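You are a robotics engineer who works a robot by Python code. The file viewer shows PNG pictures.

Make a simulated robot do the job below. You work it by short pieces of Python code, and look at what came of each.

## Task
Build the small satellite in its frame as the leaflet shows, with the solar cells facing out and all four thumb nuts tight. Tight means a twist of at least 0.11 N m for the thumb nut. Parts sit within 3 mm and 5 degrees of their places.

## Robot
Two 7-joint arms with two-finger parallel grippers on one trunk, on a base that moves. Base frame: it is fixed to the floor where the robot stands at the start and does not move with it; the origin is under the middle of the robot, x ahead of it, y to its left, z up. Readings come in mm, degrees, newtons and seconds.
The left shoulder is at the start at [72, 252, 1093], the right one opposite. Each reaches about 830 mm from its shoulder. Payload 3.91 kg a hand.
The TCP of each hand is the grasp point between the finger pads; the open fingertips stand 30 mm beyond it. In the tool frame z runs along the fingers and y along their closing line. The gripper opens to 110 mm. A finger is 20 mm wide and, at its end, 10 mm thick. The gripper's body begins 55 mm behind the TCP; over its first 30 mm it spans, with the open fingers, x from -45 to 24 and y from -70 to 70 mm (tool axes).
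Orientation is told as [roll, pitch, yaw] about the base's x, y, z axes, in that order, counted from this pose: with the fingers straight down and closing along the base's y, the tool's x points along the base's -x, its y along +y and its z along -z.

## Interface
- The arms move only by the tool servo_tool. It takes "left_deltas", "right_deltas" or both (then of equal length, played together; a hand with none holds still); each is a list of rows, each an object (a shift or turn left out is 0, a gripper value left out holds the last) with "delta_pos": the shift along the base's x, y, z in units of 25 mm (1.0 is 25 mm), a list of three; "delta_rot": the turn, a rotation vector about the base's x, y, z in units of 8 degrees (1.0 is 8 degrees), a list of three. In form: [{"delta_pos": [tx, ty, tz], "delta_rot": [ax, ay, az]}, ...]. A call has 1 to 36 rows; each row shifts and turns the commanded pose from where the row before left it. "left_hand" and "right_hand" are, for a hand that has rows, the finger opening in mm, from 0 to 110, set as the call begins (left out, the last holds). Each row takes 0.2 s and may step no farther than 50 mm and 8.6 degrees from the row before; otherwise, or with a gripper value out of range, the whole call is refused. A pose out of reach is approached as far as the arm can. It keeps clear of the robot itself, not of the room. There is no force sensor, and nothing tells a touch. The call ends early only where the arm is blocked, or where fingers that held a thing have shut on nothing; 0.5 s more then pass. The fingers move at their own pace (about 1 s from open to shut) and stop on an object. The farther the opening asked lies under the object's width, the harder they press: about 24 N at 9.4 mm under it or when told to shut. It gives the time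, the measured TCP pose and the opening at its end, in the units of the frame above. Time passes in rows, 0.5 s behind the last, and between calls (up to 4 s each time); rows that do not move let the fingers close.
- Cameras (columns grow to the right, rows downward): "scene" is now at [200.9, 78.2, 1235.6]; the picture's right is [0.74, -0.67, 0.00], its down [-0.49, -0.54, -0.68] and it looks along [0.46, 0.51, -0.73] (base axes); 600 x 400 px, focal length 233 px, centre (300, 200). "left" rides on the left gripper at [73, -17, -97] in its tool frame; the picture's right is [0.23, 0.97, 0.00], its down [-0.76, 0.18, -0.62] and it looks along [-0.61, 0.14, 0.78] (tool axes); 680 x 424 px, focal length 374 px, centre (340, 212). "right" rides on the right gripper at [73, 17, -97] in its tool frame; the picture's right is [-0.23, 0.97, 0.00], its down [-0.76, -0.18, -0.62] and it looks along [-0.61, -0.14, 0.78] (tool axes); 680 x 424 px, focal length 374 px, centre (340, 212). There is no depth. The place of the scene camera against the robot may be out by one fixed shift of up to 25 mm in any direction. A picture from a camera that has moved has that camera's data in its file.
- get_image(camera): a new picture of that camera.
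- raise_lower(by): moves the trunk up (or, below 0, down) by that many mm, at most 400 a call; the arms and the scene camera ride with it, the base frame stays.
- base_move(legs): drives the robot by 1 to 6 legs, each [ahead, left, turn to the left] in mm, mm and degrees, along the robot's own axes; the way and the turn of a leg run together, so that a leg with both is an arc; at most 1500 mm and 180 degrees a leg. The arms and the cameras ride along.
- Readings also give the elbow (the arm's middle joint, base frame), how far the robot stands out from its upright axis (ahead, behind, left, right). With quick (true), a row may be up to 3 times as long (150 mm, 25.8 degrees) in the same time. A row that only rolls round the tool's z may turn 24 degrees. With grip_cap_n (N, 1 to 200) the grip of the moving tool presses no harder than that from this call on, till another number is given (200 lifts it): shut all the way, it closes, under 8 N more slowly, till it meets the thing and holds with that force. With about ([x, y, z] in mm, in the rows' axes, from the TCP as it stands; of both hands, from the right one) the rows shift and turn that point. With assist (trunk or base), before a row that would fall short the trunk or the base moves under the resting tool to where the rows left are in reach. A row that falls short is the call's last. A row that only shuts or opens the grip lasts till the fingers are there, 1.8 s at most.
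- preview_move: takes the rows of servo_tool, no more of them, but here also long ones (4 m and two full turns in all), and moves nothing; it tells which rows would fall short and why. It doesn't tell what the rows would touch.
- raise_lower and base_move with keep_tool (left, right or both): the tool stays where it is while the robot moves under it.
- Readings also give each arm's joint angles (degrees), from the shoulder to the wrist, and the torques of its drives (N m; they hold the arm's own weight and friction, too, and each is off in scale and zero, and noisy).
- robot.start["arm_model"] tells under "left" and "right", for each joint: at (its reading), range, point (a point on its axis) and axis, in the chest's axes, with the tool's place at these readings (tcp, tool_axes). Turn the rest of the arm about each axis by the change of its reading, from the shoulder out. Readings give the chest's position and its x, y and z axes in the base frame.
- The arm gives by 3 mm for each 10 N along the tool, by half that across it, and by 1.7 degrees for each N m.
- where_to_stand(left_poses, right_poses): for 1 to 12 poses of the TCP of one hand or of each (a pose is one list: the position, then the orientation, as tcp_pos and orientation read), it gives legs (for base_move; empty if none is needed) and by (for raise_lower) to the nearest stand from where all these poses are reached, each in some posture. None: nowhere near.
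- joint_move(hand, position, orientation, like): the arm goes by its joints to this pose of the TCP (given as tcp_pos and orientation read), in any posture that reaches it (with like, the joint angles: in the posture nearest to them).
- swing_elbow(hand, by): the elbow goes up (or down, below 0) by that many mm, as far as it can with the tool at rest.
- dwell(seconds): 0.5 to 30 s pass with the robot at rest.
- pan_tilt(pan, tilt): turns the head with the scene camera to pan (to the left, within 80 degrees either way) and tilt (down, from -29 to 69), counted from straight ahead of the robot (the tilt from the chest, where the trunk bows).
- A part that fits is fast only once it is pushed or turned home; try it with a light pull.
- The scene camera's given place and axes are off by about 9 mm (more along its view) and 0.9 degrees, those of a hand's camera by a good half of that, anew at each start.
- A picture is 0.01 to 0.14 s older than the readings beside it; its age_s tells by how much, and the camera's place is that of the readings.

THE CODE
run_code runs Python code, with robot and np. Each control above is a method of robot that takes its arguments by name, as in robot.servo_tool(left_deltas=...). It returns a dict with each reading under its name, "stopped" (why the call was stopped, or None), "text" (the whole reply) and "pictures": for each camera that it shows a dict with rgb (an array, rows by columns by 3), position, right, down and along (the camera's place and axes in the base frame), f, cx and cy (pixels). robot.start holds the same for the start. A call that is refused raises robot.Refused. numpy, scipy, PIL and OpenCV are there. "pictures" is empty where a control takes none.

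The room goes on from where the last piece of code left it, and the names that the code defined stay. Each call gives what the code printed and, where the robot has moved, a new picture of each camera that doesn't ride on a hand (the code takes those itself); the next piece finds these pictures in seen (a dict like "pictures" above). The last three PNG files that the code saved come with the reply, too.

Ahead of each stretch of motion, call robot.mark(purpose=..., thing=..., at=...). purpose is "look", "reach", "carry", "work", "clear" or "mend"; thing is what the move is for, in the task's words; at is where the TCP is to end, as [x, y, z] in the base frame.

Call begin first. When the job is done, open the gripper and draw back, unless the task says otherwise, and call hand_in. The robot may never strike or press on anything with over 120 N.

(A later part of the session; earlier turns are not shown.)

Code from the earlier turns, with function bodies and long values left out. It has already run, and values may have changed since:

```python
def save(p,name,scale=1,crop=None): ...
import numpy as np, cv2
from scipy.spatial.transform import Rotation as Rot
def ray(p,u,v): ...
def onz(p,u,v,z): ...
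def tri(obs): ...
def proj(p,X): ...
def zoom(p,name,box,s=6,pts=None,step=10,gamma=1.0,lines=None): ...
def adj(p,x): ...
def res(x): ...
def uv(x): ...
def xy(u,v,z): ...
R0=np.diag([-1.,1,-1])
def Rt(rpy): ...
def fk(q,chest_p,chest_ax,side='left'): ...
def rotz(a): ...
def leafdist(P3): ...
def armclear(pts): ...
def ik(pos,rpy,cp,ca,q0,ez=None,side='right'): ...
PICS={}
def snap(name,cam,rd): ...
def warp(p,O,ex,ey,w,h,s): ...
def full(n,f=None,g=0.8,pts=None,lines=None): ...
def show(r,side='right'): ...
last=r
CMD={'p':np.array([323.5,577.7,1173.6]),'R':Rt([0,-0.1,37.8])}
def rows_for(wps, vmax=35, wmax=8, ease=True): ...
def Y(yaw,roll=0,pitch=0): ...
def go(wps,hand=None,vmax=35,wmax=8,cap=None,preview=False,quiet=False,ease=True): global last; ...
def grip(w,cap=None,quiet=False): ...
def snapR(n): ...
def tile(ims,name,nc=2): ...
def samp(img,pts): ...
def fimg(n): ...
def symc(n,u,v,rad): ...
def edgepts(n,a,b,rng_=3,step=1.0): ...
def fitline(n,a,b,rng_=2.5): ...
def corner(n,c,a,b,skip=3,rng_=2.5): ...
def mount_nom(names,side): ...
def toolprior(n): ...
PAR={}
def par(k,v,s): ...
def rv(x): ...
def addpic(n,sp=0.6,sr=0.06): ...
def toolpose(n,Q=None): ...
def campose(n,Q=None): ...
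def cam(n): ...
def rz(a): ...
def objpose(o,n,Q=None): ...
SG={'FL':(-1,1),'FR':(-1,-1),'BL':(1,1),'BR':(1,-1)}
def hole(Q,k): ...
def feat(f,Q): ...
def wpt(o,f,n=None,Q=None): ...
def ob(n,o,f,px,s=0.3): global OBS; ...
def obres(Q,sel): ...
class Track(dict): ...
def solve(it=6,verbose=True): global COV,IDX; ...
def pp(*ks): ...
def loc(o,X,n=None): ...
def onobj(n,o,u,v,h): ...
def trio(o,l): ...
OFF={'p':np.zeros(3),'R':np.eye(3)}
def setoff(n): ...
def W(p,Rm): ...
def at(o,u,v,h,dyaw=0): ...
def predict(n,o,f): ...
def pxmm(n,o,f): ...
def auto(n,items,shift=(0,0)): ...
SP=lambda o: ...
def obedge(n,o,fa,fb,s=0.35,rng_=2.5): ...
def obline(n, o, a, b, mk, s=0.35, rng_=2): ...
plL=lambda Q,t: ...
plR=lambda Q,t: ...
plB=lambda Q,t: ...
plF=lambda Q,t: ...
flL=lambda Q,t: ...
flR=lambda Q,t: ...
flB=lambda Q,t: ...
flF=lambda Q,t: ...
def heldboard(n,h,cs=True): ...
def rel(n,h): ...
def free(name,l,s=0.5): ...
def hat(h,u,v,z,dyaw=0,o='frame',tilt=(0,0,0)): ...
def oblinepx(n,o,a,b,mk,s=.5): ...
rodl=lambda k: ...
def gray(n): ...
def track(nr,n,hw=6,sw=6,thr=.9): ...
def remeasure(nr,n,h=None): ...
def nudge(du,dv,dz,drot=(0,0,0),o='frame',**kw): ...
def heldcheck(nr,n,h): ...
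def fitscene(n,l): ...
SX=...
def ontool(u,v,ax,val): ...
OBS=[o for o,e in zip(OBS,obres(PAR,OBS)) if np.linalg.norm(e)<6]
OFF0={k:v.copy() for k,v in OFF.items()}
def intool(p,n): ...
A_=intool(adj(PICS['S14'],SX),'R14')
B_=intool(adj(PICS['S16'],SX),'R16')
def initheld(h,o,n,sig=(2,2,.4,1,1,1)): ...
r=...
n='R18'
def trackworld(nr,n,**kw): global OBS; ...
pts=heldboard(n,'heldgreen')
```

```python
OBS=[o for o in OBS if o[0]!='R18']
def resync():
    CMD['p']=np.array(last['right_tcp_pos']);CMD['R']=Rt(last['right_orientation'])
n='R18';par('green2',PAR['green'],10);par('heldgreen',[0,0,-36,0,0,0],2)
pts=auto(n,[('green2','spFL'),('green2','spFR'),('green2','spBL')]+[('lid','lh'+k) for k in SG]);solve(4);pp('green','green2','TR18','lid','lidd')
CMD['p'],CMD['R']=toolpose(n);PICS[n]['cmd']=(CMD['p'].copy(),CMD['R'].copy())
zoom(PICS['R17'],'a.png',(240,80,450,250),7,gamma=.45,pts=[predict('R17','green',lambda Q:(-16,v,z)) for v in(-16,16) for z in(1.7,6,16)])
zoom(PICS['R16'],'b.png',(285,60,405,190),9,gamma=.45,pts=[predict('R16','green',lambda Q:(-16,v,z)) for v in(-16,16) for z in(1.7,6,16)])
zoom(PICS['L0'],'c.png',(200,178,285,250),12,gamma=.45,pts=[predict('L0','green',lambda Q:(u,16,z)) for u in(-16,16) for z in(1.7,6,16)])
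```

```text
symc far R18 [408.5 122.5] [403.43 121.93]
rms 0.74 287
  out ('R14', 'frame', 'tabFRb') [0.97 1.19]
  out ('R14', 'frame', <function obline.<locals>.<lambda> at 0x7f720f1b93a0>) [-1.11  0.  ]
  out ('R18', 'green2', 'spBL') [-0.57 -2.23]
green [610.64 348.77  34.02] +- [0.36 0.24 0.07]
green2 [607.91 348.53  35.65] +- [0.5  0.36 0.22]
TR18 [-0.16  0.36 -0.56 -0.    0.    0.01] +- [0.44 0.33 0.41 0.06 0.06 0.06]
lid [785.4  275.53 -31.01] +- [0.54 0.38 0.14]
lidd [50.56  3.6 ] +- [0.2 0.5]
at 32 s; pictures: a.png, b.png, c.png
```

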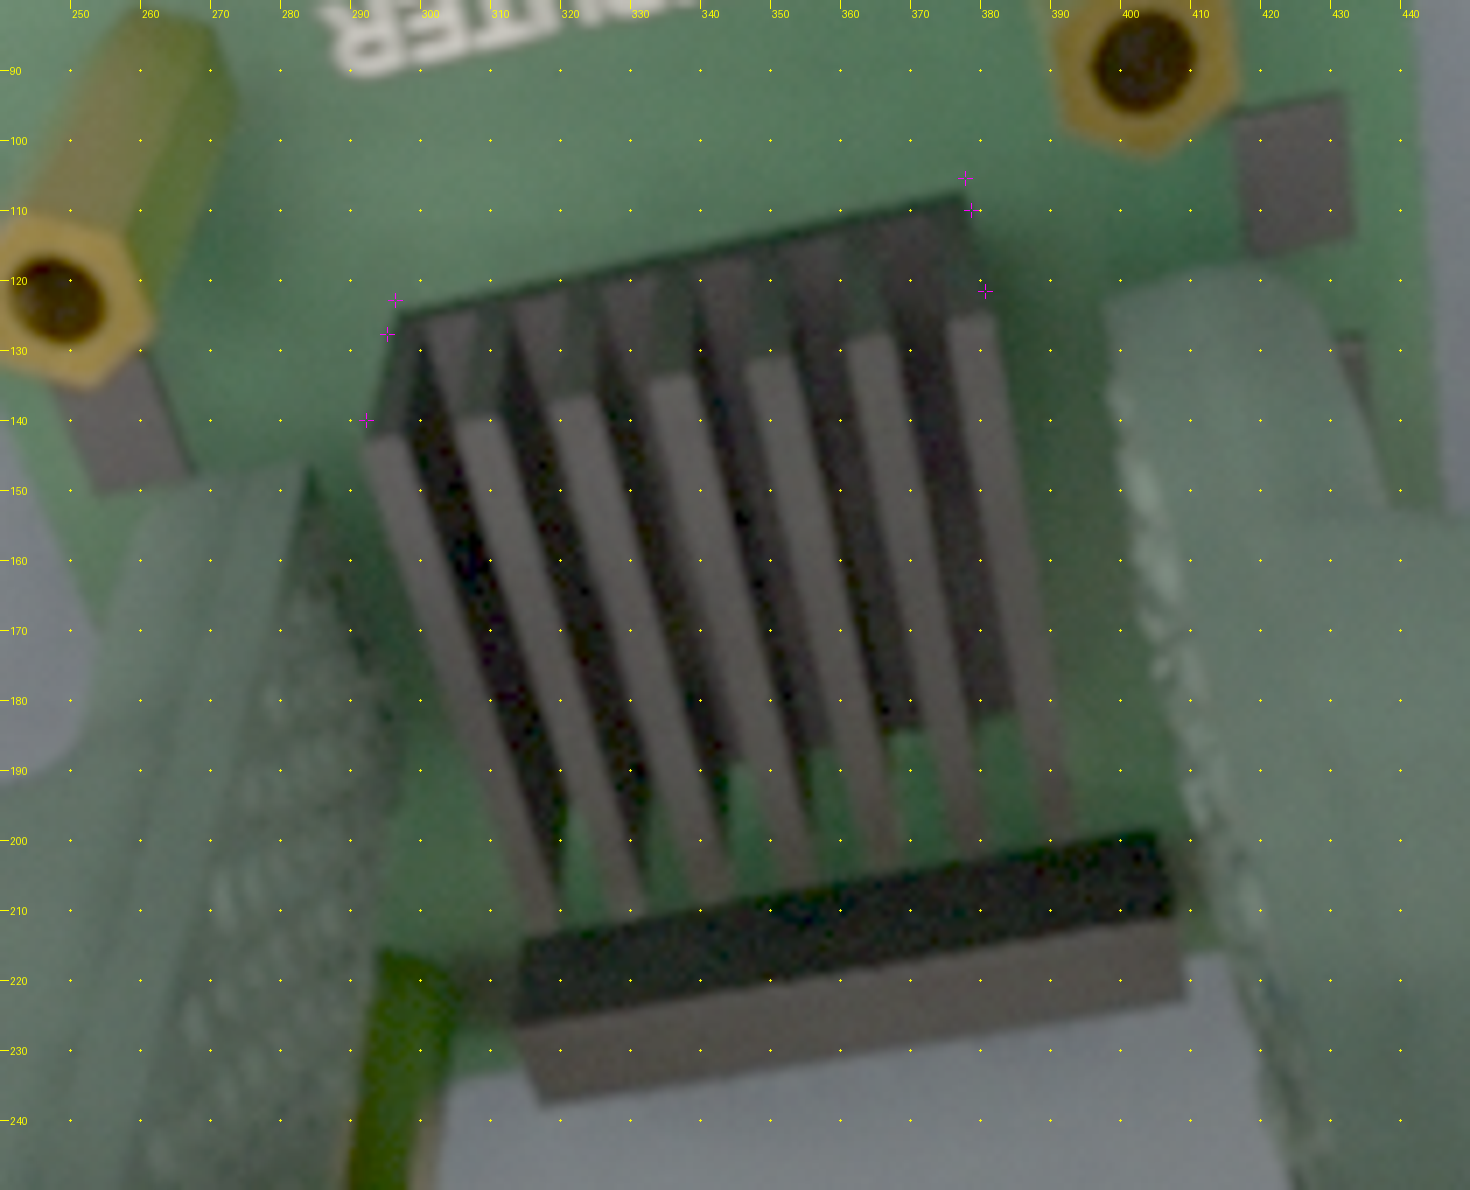

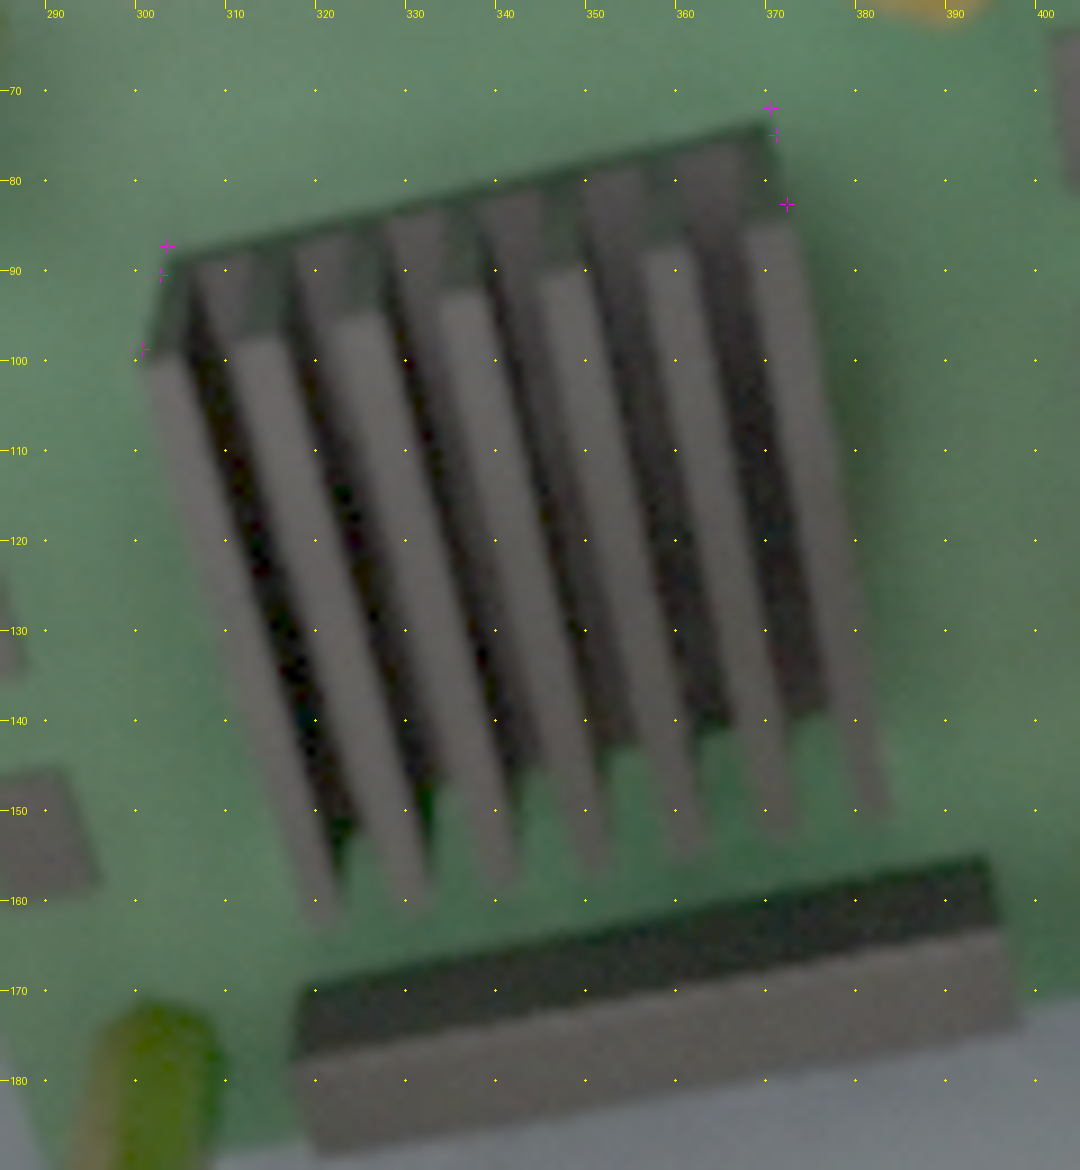

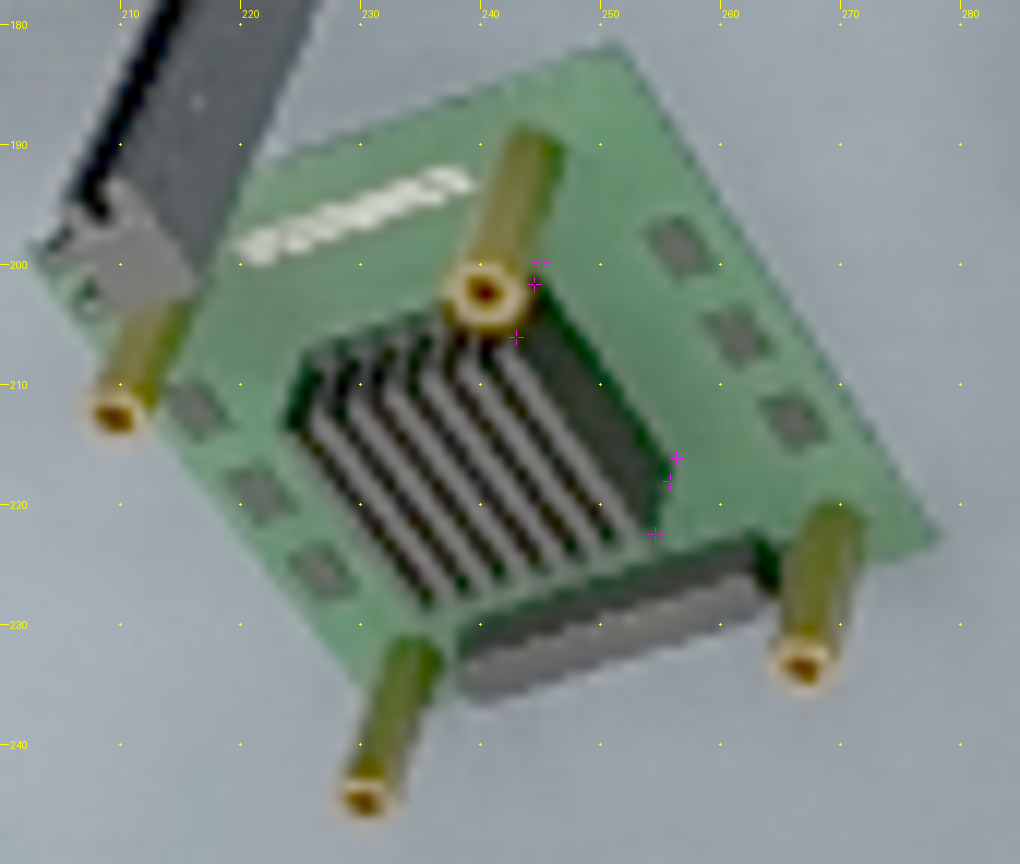

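```python
n='R18';ob(n,'green2','spBL',symc(n,408,119.5,4.5),.2)
for f,c,a,b in [('cFR',(264,16.5),(310,4.5),(290,90)),('cBL',(419,110),(408,30),(392,117))]: ob(n,'green2',f,corner(n,c,a,b,3,2),.4)
solve(4);pp('green','green2','TR18')
print(last['text'])
zoom(PICS[n],'a.png',(250,0,430,150),7,gamma=.6,pts=[predict(n,'green','sp'+k) for k in SG])
```

```text
rms 0.55 289
  out ('R14', 'frame', 'tabFRb') [0.96 1.18]
  out ('R14', 'frame', <function obline.<locals>.<lambda> at 0x7f720f1b93a0>) [-1.11  0.  ]
green [610.67 348.77  34.02] +- [0.36 0.24 0.07]
green2 [607.64 348.6   35.9 ] +- [0.47 0.35 0.11]
TR18 [-0.32  0.39 -0.28  0.01  0.01  0.01] +- [0.41 0.33 0.31 0.06 0.05 0.06]
t: 31.8
left_tcp_pos: [2.6, 818.0, 1146.2]
left_orientation: [0.0, -0.1, 37.8]
left_width: 110.0
left_joint angles: [49.8, 119.3, 6.7, 115.1, 127.6, -101.0, 25.6]
left_joint torques: [3.77, 10.57, 5.99, -3.9, -0.03, 0.1, 0.1]
left_elbow: [-284.1, 730.0, 1258.2]
right_tcp_pos: [609.2, 346.6, 957.7]
right_orientation: [0.0, 0.0, 33.9]
right_width: 17.8
right_joint angles: [134.2, 55.5, -99.0, 101.9, -81.8, 90.8, -130.3]
right_joint torques: [15.18, -1.74, 11.24, -2.03, 0.0, 0.19, 0.04]
right_elbow: [545.2, 45.6, 1136.9]
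right joints allow a turn about the tool's z of: [300.0, -40.0]
trunk travel left (down, up): [-357.0, 157.0]
robot x, y, heading: [14.6, 277.1, 37.7]
stands out: [567.0, 305.0, 619.0, 581.0]
chest position: [54.5, 311.2, 1103.8]
chest axes: [[0.6832, 0.5288, -0.5036], [-0.6121, 0.7908, -0.0001], [0.3981, 0.3083, 0.864]]
head pan, tilt: [-28.0, 50.1]
stopped in row 5 (right hand): the held thing left the tool; the commanded pose is now the measured one
at 32 s; pictures: a.png
```

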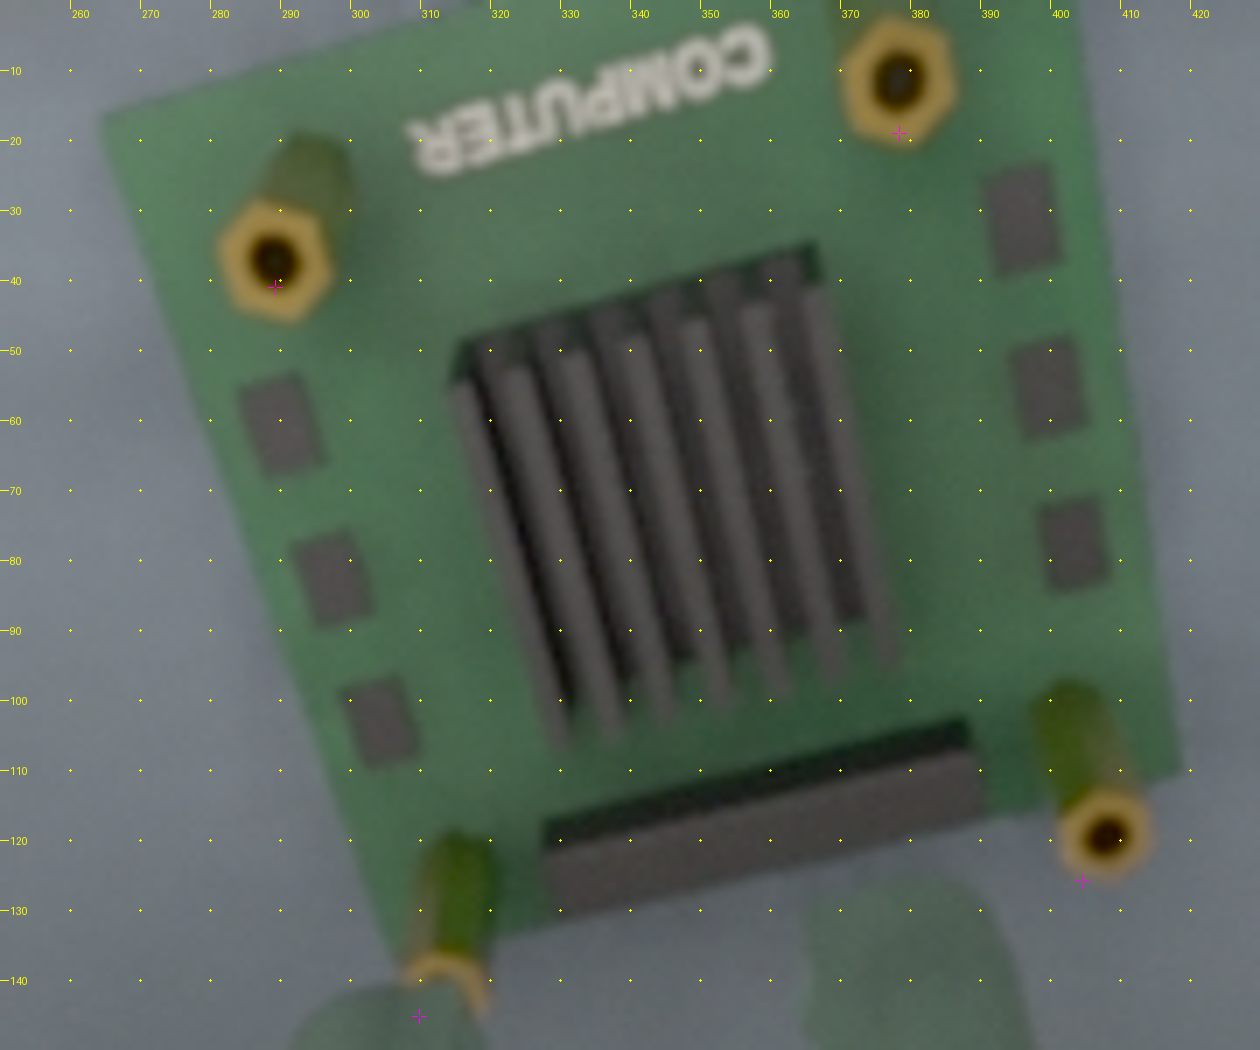

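```python
OFF['p']=np.zeros(3);OFF['R']=np.eye(3)
robot.mark(purpose='mend',thing='green board',at=list(wpt('green2',lambda Q:(0,0,33))))
r=go([at('green2',0,0,70),at('green2',0,0,33.2)],hand=44,vmax=25)
def boardobs(n,o):
    auto(n,[(o,'spFL'),(o,'spFR')]);solve(2,False)
    for f,g1,g2 in(('cFR',(-40,0),(-20,-40)),('cFL',(-40,0),(-20,40))):
        ob(n,o,f,corner(n,predict(n,o,f),predict(n,o,lambda Q:(*g1,1.7)),predict(n,o,lambda Q:(*g2,1.7)),3,3),.4)
    solve(3,False)
n='R19';snapR(n);addpic(n);boardobs(n,'green2');setoff(n);print(loc('green2',toolpose(n)[0]))
r=grip(20,cap=15)
snapR('R20');zoom(PICS['R20'],'a.png',(200,20,460,280),5,gamma=.5)
```

```text
t 33.4 stopped None tcp [606.4, 350.1, 852.1] uv [699.05 -40.31 852.1 ] ori [0.0, 0.1, 35.8] w 43.8
  q [123.9, 54.8, -103.6, 102.1, -90.1, 79.2, -131.0] tq [13.61, -1.28, 9.92, -0.86, -0.06, -0.07, 0.05] elbow uv [ 487.17 -259.23 1098.4 ] chest [54.4, 310.9, 1103.6]
  extra {"right joints allow a turn about the tool's z of": [300.0, -40.0]}
  meas-cmd [-1.24  1.5   1.94] rot [-0.06, 0.08, -0.1]
off [-0.48  0.87  1.45] [-0.01  0.05 -0.12]
[ 0.04  0.74 34.54]
t 34.8 stopped None tcp [606.5, 350.2, 852.1] uv [699.18 -40.28 852.1 ] ori [0.1, -0.1, 35.8] w 31.6
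  q [123.9, 54.9, -103.6, 102.3, -90.2, 79.1, -130.9] tq [13.77, -0.85, 9.72, -0.42, -0.04, -0.05, 0.08] elbow uv [ 487.17 -259.23 1098.4 ] chest [54.6, 311.1, 1103.5]
  extra {"right joints allow a turn about the tool's z of": [300.0, -40.0]}
  meas-cmd [-1.14  1.6   1.94] rot [0.14, -0.02, -0.1]
at 35 s; pictures: scene, a.png
```

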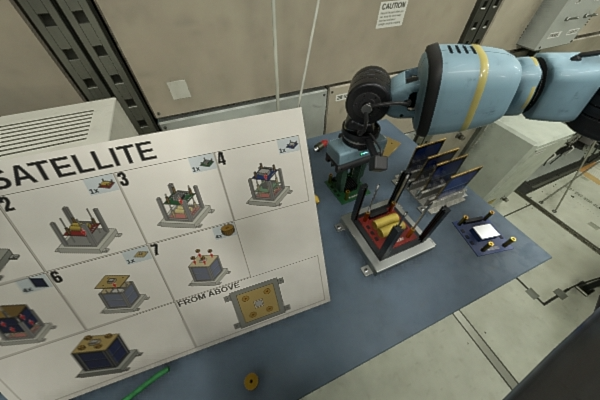

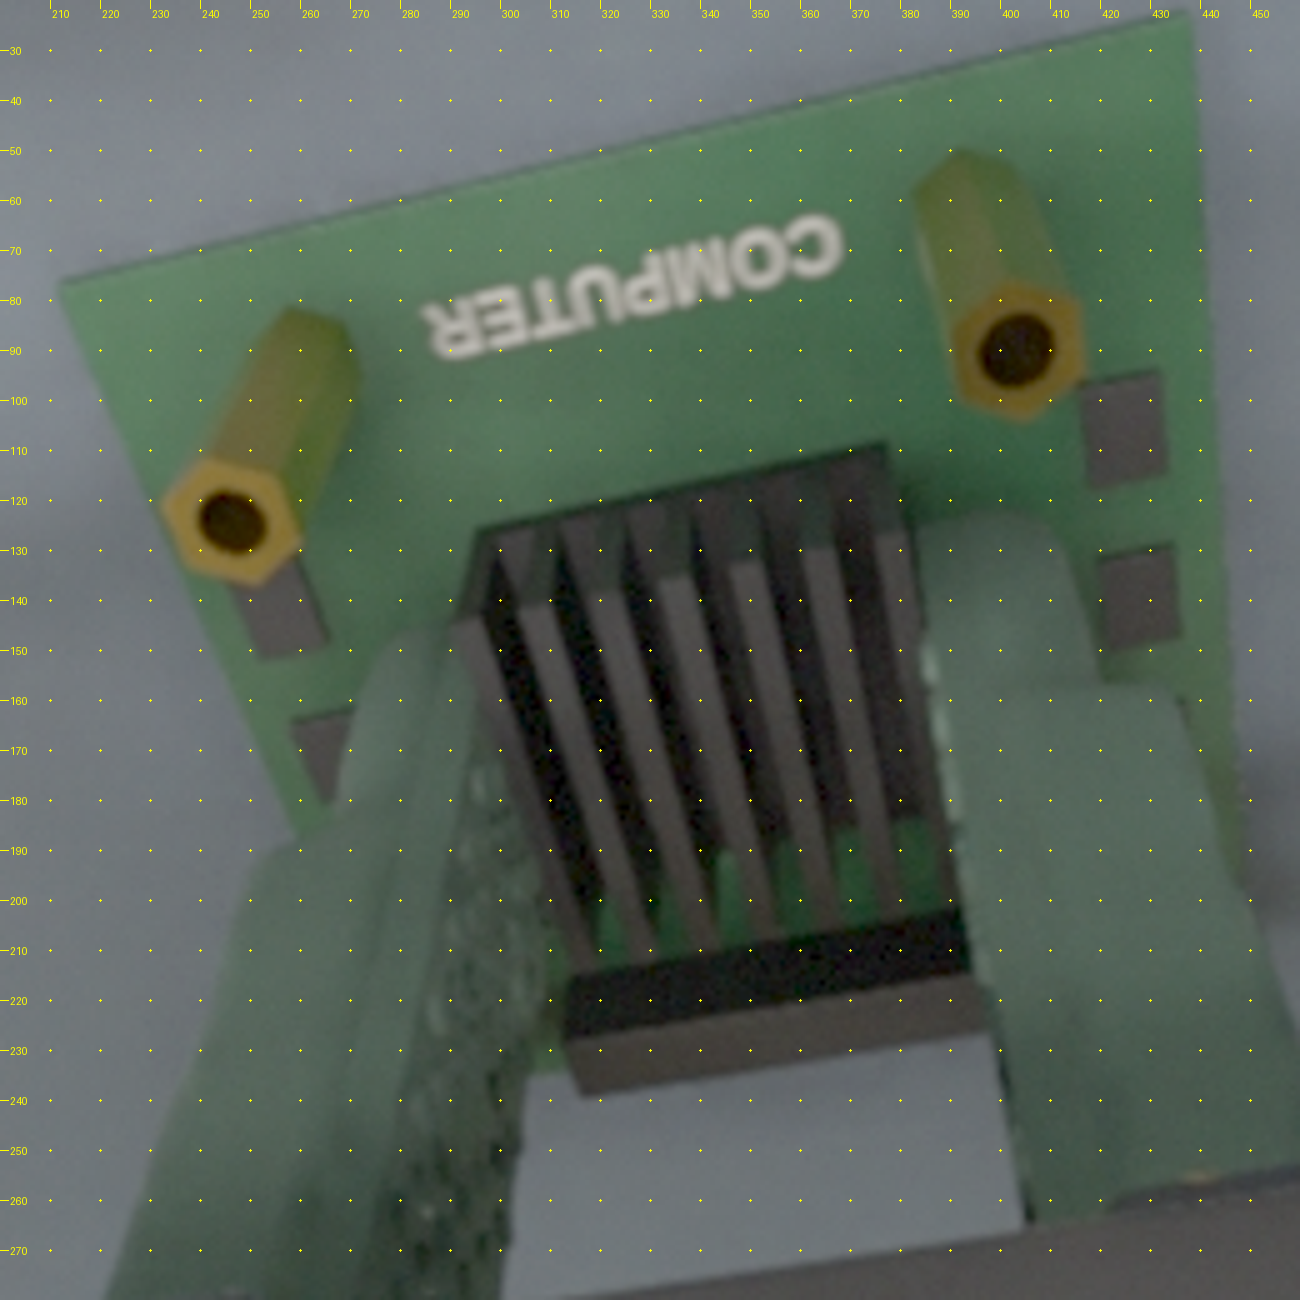

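```python
robot.mark(purpose='carry',thing='green board',at=list(wpt('frame',lambda Q:(0,0,90))))
initheld('heldgreen','green2','R19')
r=nudge(0,0,13,vmax=4)
n='R21';snapR(n)
for px in[(403.5,90),(246.5,124.5)]: print(symc('R20',*px,9),symc(n,*px,9))
full(n,g=.6)
```

```text
heldgreen [ -0.01  -0.75 -34.54  -0.02  -0.04   0.11]
t 36.1 stopped None tcp [606.8, 349.7, 864.3] uv [699.16 -40.87 864.3 ] ori [0.2, -0.1, 35.8] w 31.6
  q [124.9, 55.3, -102.8, 102.7, -89.4, 80.5, -131.0] tq [15.31, -1.37, 11.22, -0.74, 0.0, 0.18, 0.06] elbow uv [ 486.59 -259.57 1106.4 ] chest [54.8, 311.2, 1103.5]
  extra {"right joints allow a turn about the tool's z of": [300.0, -40.0]}
  meas-cmd [-0.84  1.1   1.14] rot [0.22, 0.04, -0.1]
[403.25  90.27] [403.3  90.3]
[246.46 124.52] [246.46 124.51]
at 36 s; pictures: scene, R21.png
```

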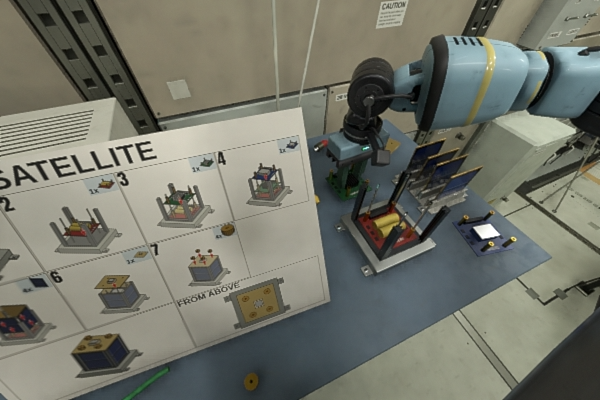

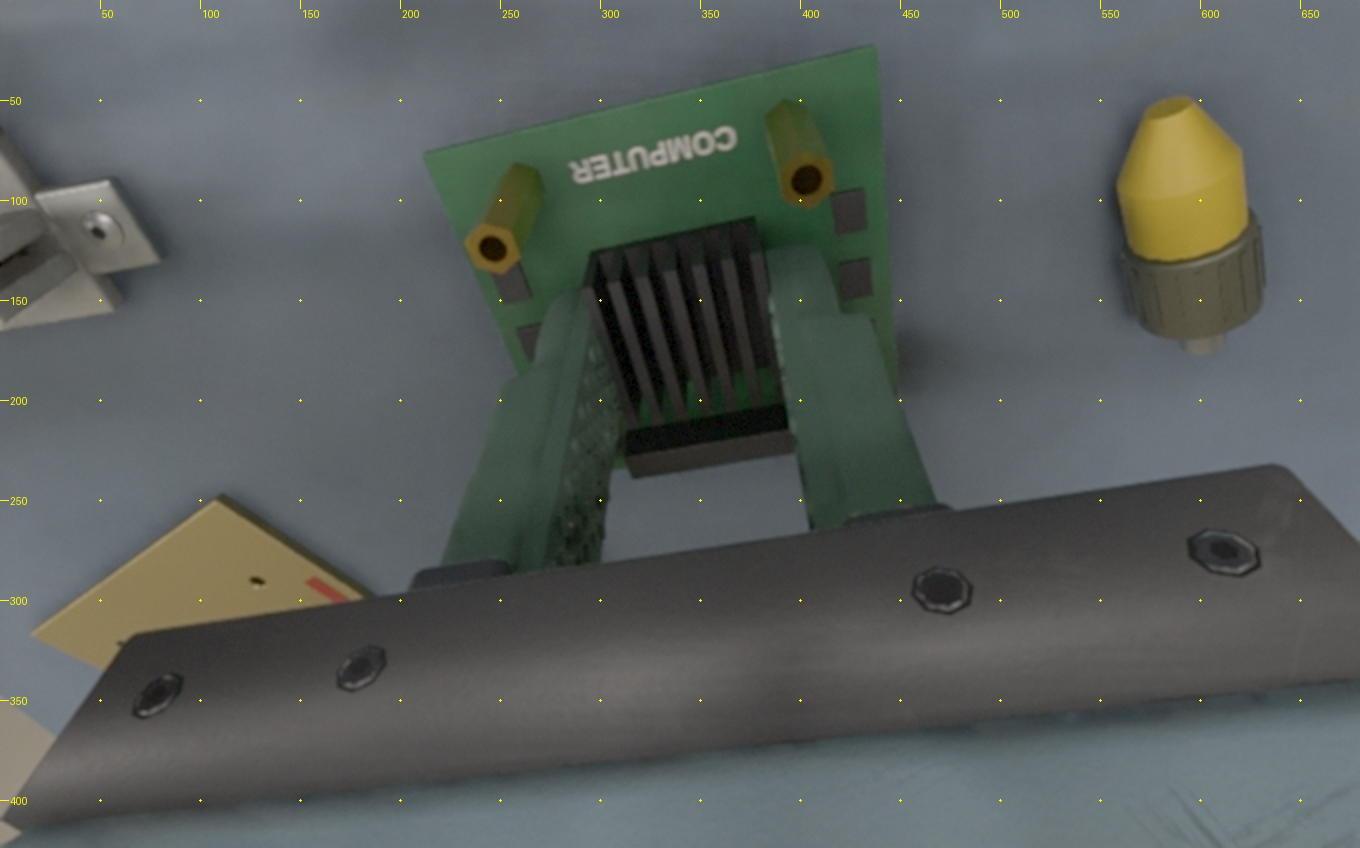

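```python
par('heldgreen',[0,-0.2,-34.54,0,0,0],np.array([1,1,.3,.5,.5,.5]))
addpic('R21');heldboard('R21','heldgreen');solve(3,False);pp('heldgreen')
OFF['p']=np.array([-0.5,0.7,0.4]);OFF['R']=rv([0.1,0.0,0.0])
r=go([at('green2',0,0,150),at('green2',-20,0,184),at('frame',40,0,190),at('frame',0,0,186),hat('heldgreen',0,0,138)],vmax=22)
assert r['stopped'] is None
n='R22';snapR(n);addpic(n)
print(trackworld('R10',n));pts=heldboard(n,'heldgreen');solve(3);pp('heldgreen');setoff(n);rel(n,'heldgreen')
def showobs(n,g=.8): full(n,g=g,pts=[o[3] for o in OBS if o[0]==n and len(o[3])==2])
showobs(n)
```

```text
heldgreen [ -0.55  -0.2  -34.61  -0.1    0.61   0.11] +- [0.25 0.13 0.27 0.17 0.22 0.11]
t 39.3 stopped None tcp [487.7, 272.2, 991.1] uv [557.07 -40.25 991.1 ] ori [-0.2, -0.2, 33.1] w 31.6
  q [139.8, 69.4, -93.8, 132.2, -75.3, 96.3, -112.0] tq [9.88, -2.58, 9.24, -2.8, -0.09, 0.0, 0.05] elbow uv [ 412.58 -307.39 1139.5 ] chest [55.0, 311.3, 1103.9]
  extra {"right joints allow a turn about the tool's z of": [280.0, -60.0]}
  meas-cmd [-0.17 -0.03  1.53] rot [-0.37, 0.18, 0.25]
11
rms 0.54 312
  out ('R14', 'frame', 'tabFRb') [0.93 1.1 ]
  out ('R14', 'frame', <function obline.<locals>.<lambda> at 0x7f720f1b93a0>) [-1.08  0.  ]
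heldgreen [ -0.41  -0.2  -34.59  -0.1    0.37   0.12] +- [0.24 0.11 0.27 0.14 0.18 0.09]
off [-0.4   0.53  0.81] [-0.42  0.18  0.22]
held in frame [ -0.22  -0.42 138.5 ] [-0.34  0.2   0.24]
at 39 s; pictures: scene, R22.png
```

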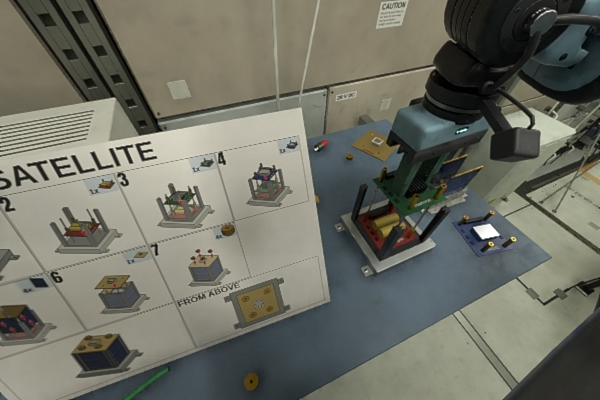

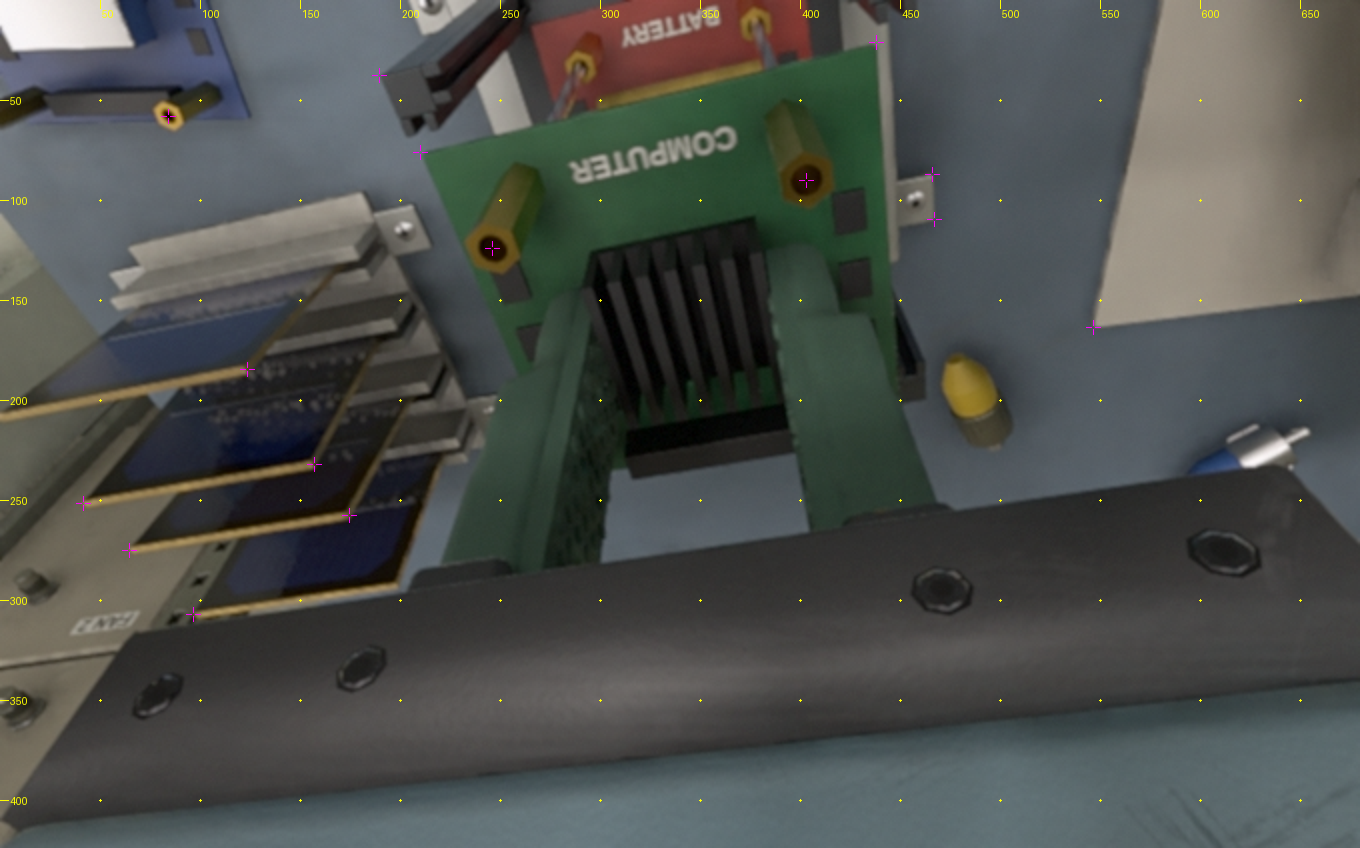

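```python
def cornershift(nr,n,h):
    out=[]
    for f,g1,g2 in(('cFR',(-40,0),(-20,-40)),('cFL',(-40,0),(-20,40))):
        a=(predict(nr,h,f),predict(nr,h,lambda Q:(*g1,1.7)),predict(nr,h,lambda Q:(*g2,1.7)))
        out.append(corner(n,*a,3,3)-corner(nr,*a,3,3))
    return np.array(out)
r=nudge(0.15,0.2,-13,drot=(.13,-.07,-.09),vmax=3)
snapR('R23');d=cornershift('R22','R23','heldgreen');print(d)
dz=r['right_tcp_pos'][2]-CMD['p'][2]
if np.abs(d).max()<1.5 and dz<2.5:
    r=nudge(0,0,-63,vmax=12)
    n='R24';snapR(n);addpic(n);print(cornershift('R22',n,'heldgreen'));full(n,pts=[predict(n,'frame',k) for k in('postFL','postFR','tipFL','tipFR')])
```

```text
t 40.7 stopped None tcp [487.1, 271.9, 978.3] uv [556.4  -40.17 978.3 ] ori [0.0, -0.7, 33.0] w 31.6
  q [139.9, 70.0, -96.5, 133.2, -77.6, 93.8, -112.1] tq [9.77, -2.61, 9.68, -1.91, -0.18, 0.13, 0.04] elbow uv [ 409.01 -312.1  1140.1 ] chest [54.7, 311.1, 1104.2]
  extra {"right joints allow a turn about the tool's z of": [280.0, -60.0]}
  meas-cmd [-0.79 -0.58  1.73] rot [-0.08, -0.14, 0.24]
[[-0.27 -0.44]
 [ 0.01 -0.13]]
t 42.5 stopped None tcp [487.0, 273.3, 914.6] uv [557.09 -38.95 914.6 ] ori [-0.1, -0.8, 33.0] w 31.6
  q [131.4, 70.8, -100.2, 134.9, -87.8, 87.4, -111.5] tq [9.81, -1.54, 9.42, -0.77, -0.16, 0.01, 0.11] elbow uv [ 412.91 -315.62 1113.2 ] chest [54.7, 311.1, 1104.2]
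  extra {"right joints allow a turn about the tool's z of": [280.0, -60.0]}
  meas-cmd [-0.89  0.82  1.03] rot [-0.11, -0.28, 0.24]
[[0.4  0.18]
 [0.45 0.18]]
at 42 s; pictures: scene, R24.png
```

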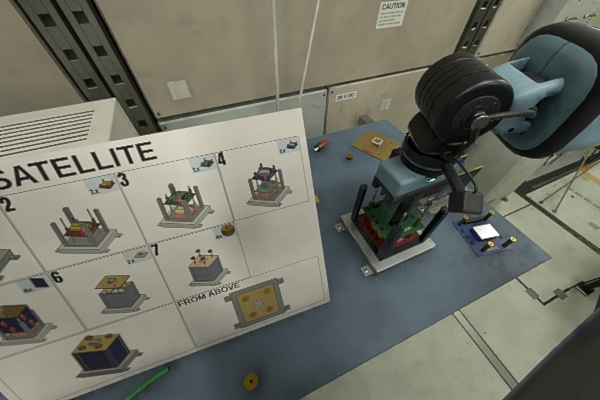

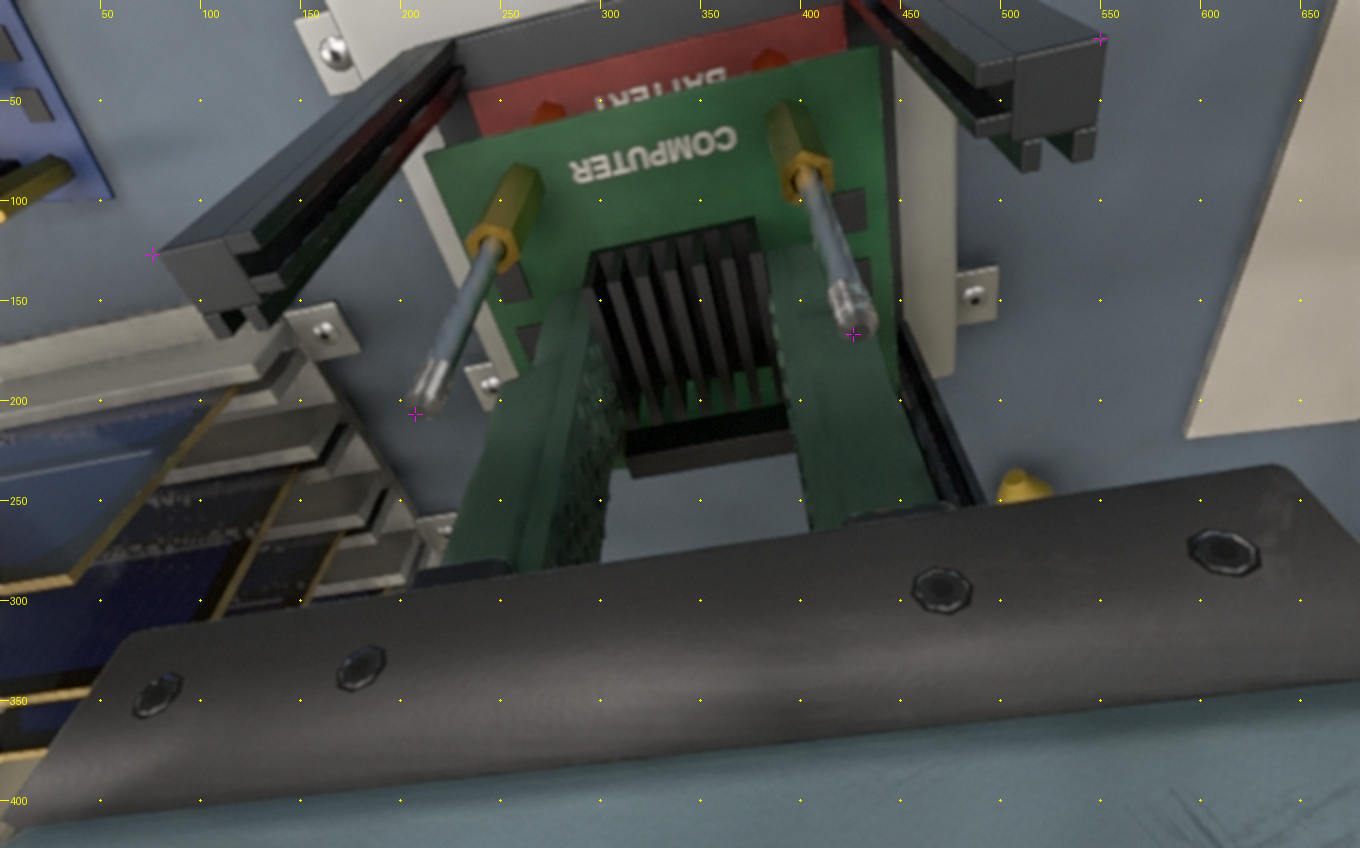

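```python
r=nudge(0,0,-7.6,drot=(0,.1,0),vmax=4)
n='R25';snapR(n);addpic(n);print(cornershift('R22',n,'heldgreen'))
def framecorner(n,f,d1,d2,l1,l2,s=.45,rng_=3,skip=2):
    X0=feat(f,PAR);a=X0+np.array(d1)*l1;b=X0+np.array(d2)*l2
    c=corner(n,predict(n,'frame',f),predict(n,'frame',lambda Q:a),predict(n,'frame',lambda Q:b),skip,rng_);ob(n,'frame',f,c,s);return c
def tabs(n,names,rng_=3):
    for f in names:
        sv=SG[f[:2]][1];su=1 if f[2]=='f' else -1
        framecorner(n,'tab'+f,(su,0,0),(0,-sv,0),15,10,rng_=rng_)
def posts(n,names,rng_=3):
    for k in names:
        a,b=SG[k];framecorner(n,'post'+k,(-a,0,0),(0,-b,0),10,10,s=.5,rng_=rng_)
for rg in(4,2):
    tabs(n,['BLf','BLb','FRf','FRb'],rg);posts(n,['FL','FR'],rg);solve(3,False)
solve(2);setoff(n);rel(n,'heldgreen');showobs(n)
```

```text
t 43.2 stopped None tcp [486.8, 272.0, 907.1] uv [556.21 -39.92 907.1 ] ori [0.0, -0.7, 33.0] w 31.6
  q [130.5, 70.8, -100.6, 135.0, -88.9, 86.7, -111.5] tq [9.73, -2.19, 9.16, -1.03, -0.02, 0.15, 0.1] elbow uv [ 415.88 -311.83 1115.6 ] chest [54.7, 311.1, 1104.2]
  extra {"right joints allow a turn about the tool's z of": [280.0, -60.0]}
  meas-cmd [-1.09 -0.48  1.13] rot [-0.03, -0.23, 0.24]
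[[0.52 0.54]
 [0.66 0.62]]
rms 0.54 318
off [-0.4   0.32  1.23] [ 0.03 -0.25  0.25]
held in frame [ 0.2  -0.22 55.32] [-0.08 -0.36  0.18]
at 43 s; pictures: scene, R25.png
```

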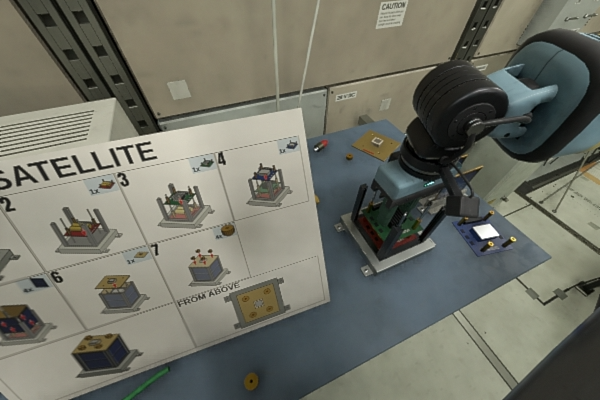

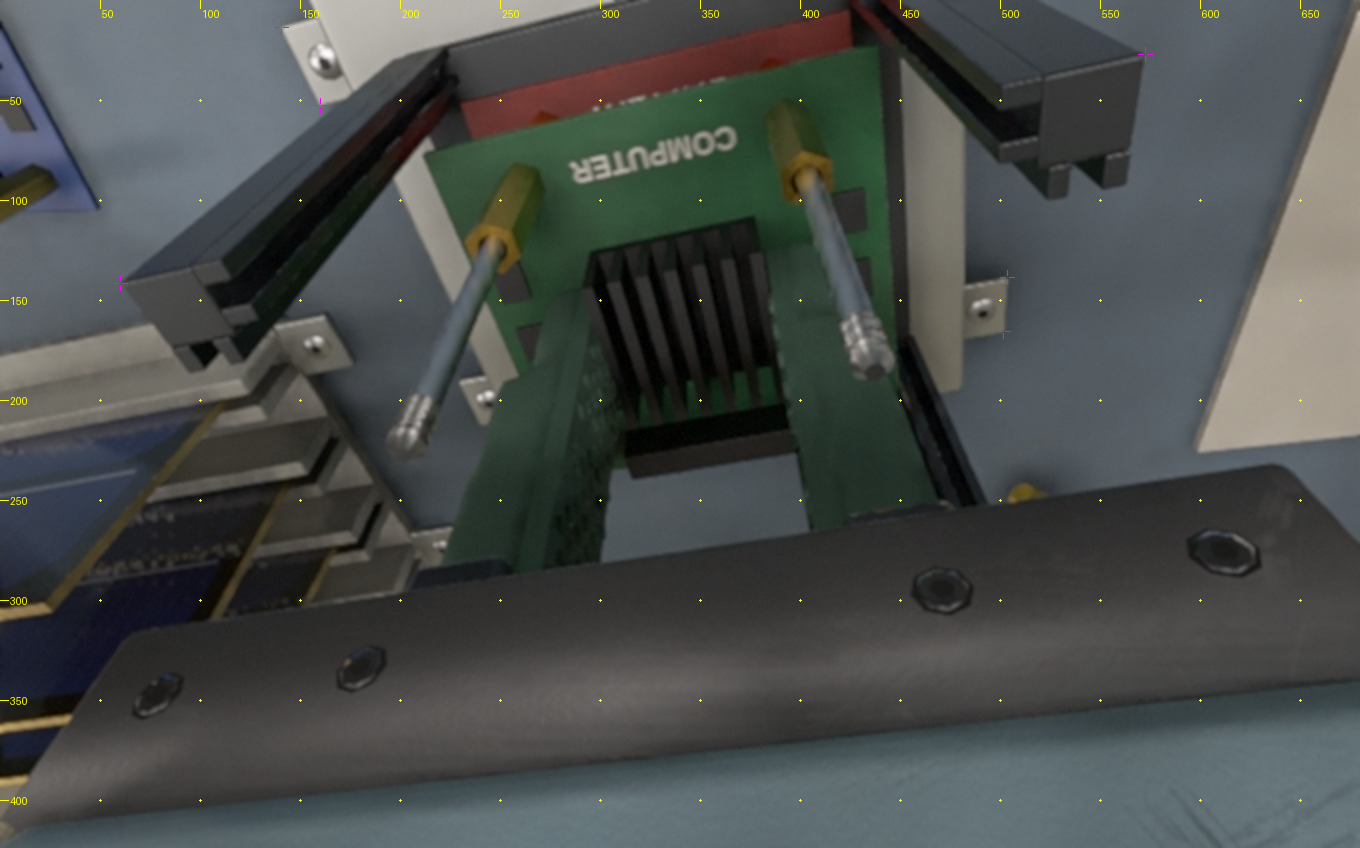

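```python
robot.mark(purpose='clear',thing='green board',at=list(wpt('frame',lambda Q:(0,0,185))))
grip(52,quiet=True);snapR('R26');print(cornershift('R25','R26','heldgreen'))
OFF['p']=np.array([-0.45,0.55,0.9]);OFF['R']=rv([-0.05,-0.05,0.05]);OFF0={k:v.copy() for k,v in OFF.items()}
robot.mark(purpose='reach',thing='blue board',at=list(wpt('blue',lambda Q:(0,0,36))))
r=go([at('frame',0,0,165),at('frame',-3,-8,184),at('frame',-30,-80,184),at('blue',5,35,160),at('blue',0,0,115),at('blue',0,0,75)],vmax=30)
n='R27';snapR(n);addpic(n);pts=auto(n,[('blue','spBR')]);boardobs(n,'blue');solve(2);setoff(n);pp('blue');showobs(n)
```

```text
[[-0.46  1.39]
 [-0.97 -1.1 ]]
t 46.8 stopped None tcp [523.9, 74.7, 891.8] uv [ 478.89 -225.2   891.8 ] ori [0.2, 0.0, 21.8] w 52.7
  q [137.9, 110.4, -106.2, 134.4, -93.9, 94.4, -139.2] tq [2.47, -3.42, 9.66, 0.51, -0.04, 0.14, 0.14] elbow uv [ 195.87 -345.7  1057.7 ] chest [55.2, 310.2, 1103.8]
  extra {"right joints allow a turn about the tool's z of": [310.0, -30.0]}
  meas-cmd [ 0.13 -1.48  0.42] rot [0.14, 0.02, -0.07]
rms 0.54 323
off [ 0.32 -0.32 -0.14] [ 0.17 -0.02 -0.09]
blue [523.21  76.71  21.91] +- [0.33 0.22 0.08]
at 47 s; pictures: scene, R27.png
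```

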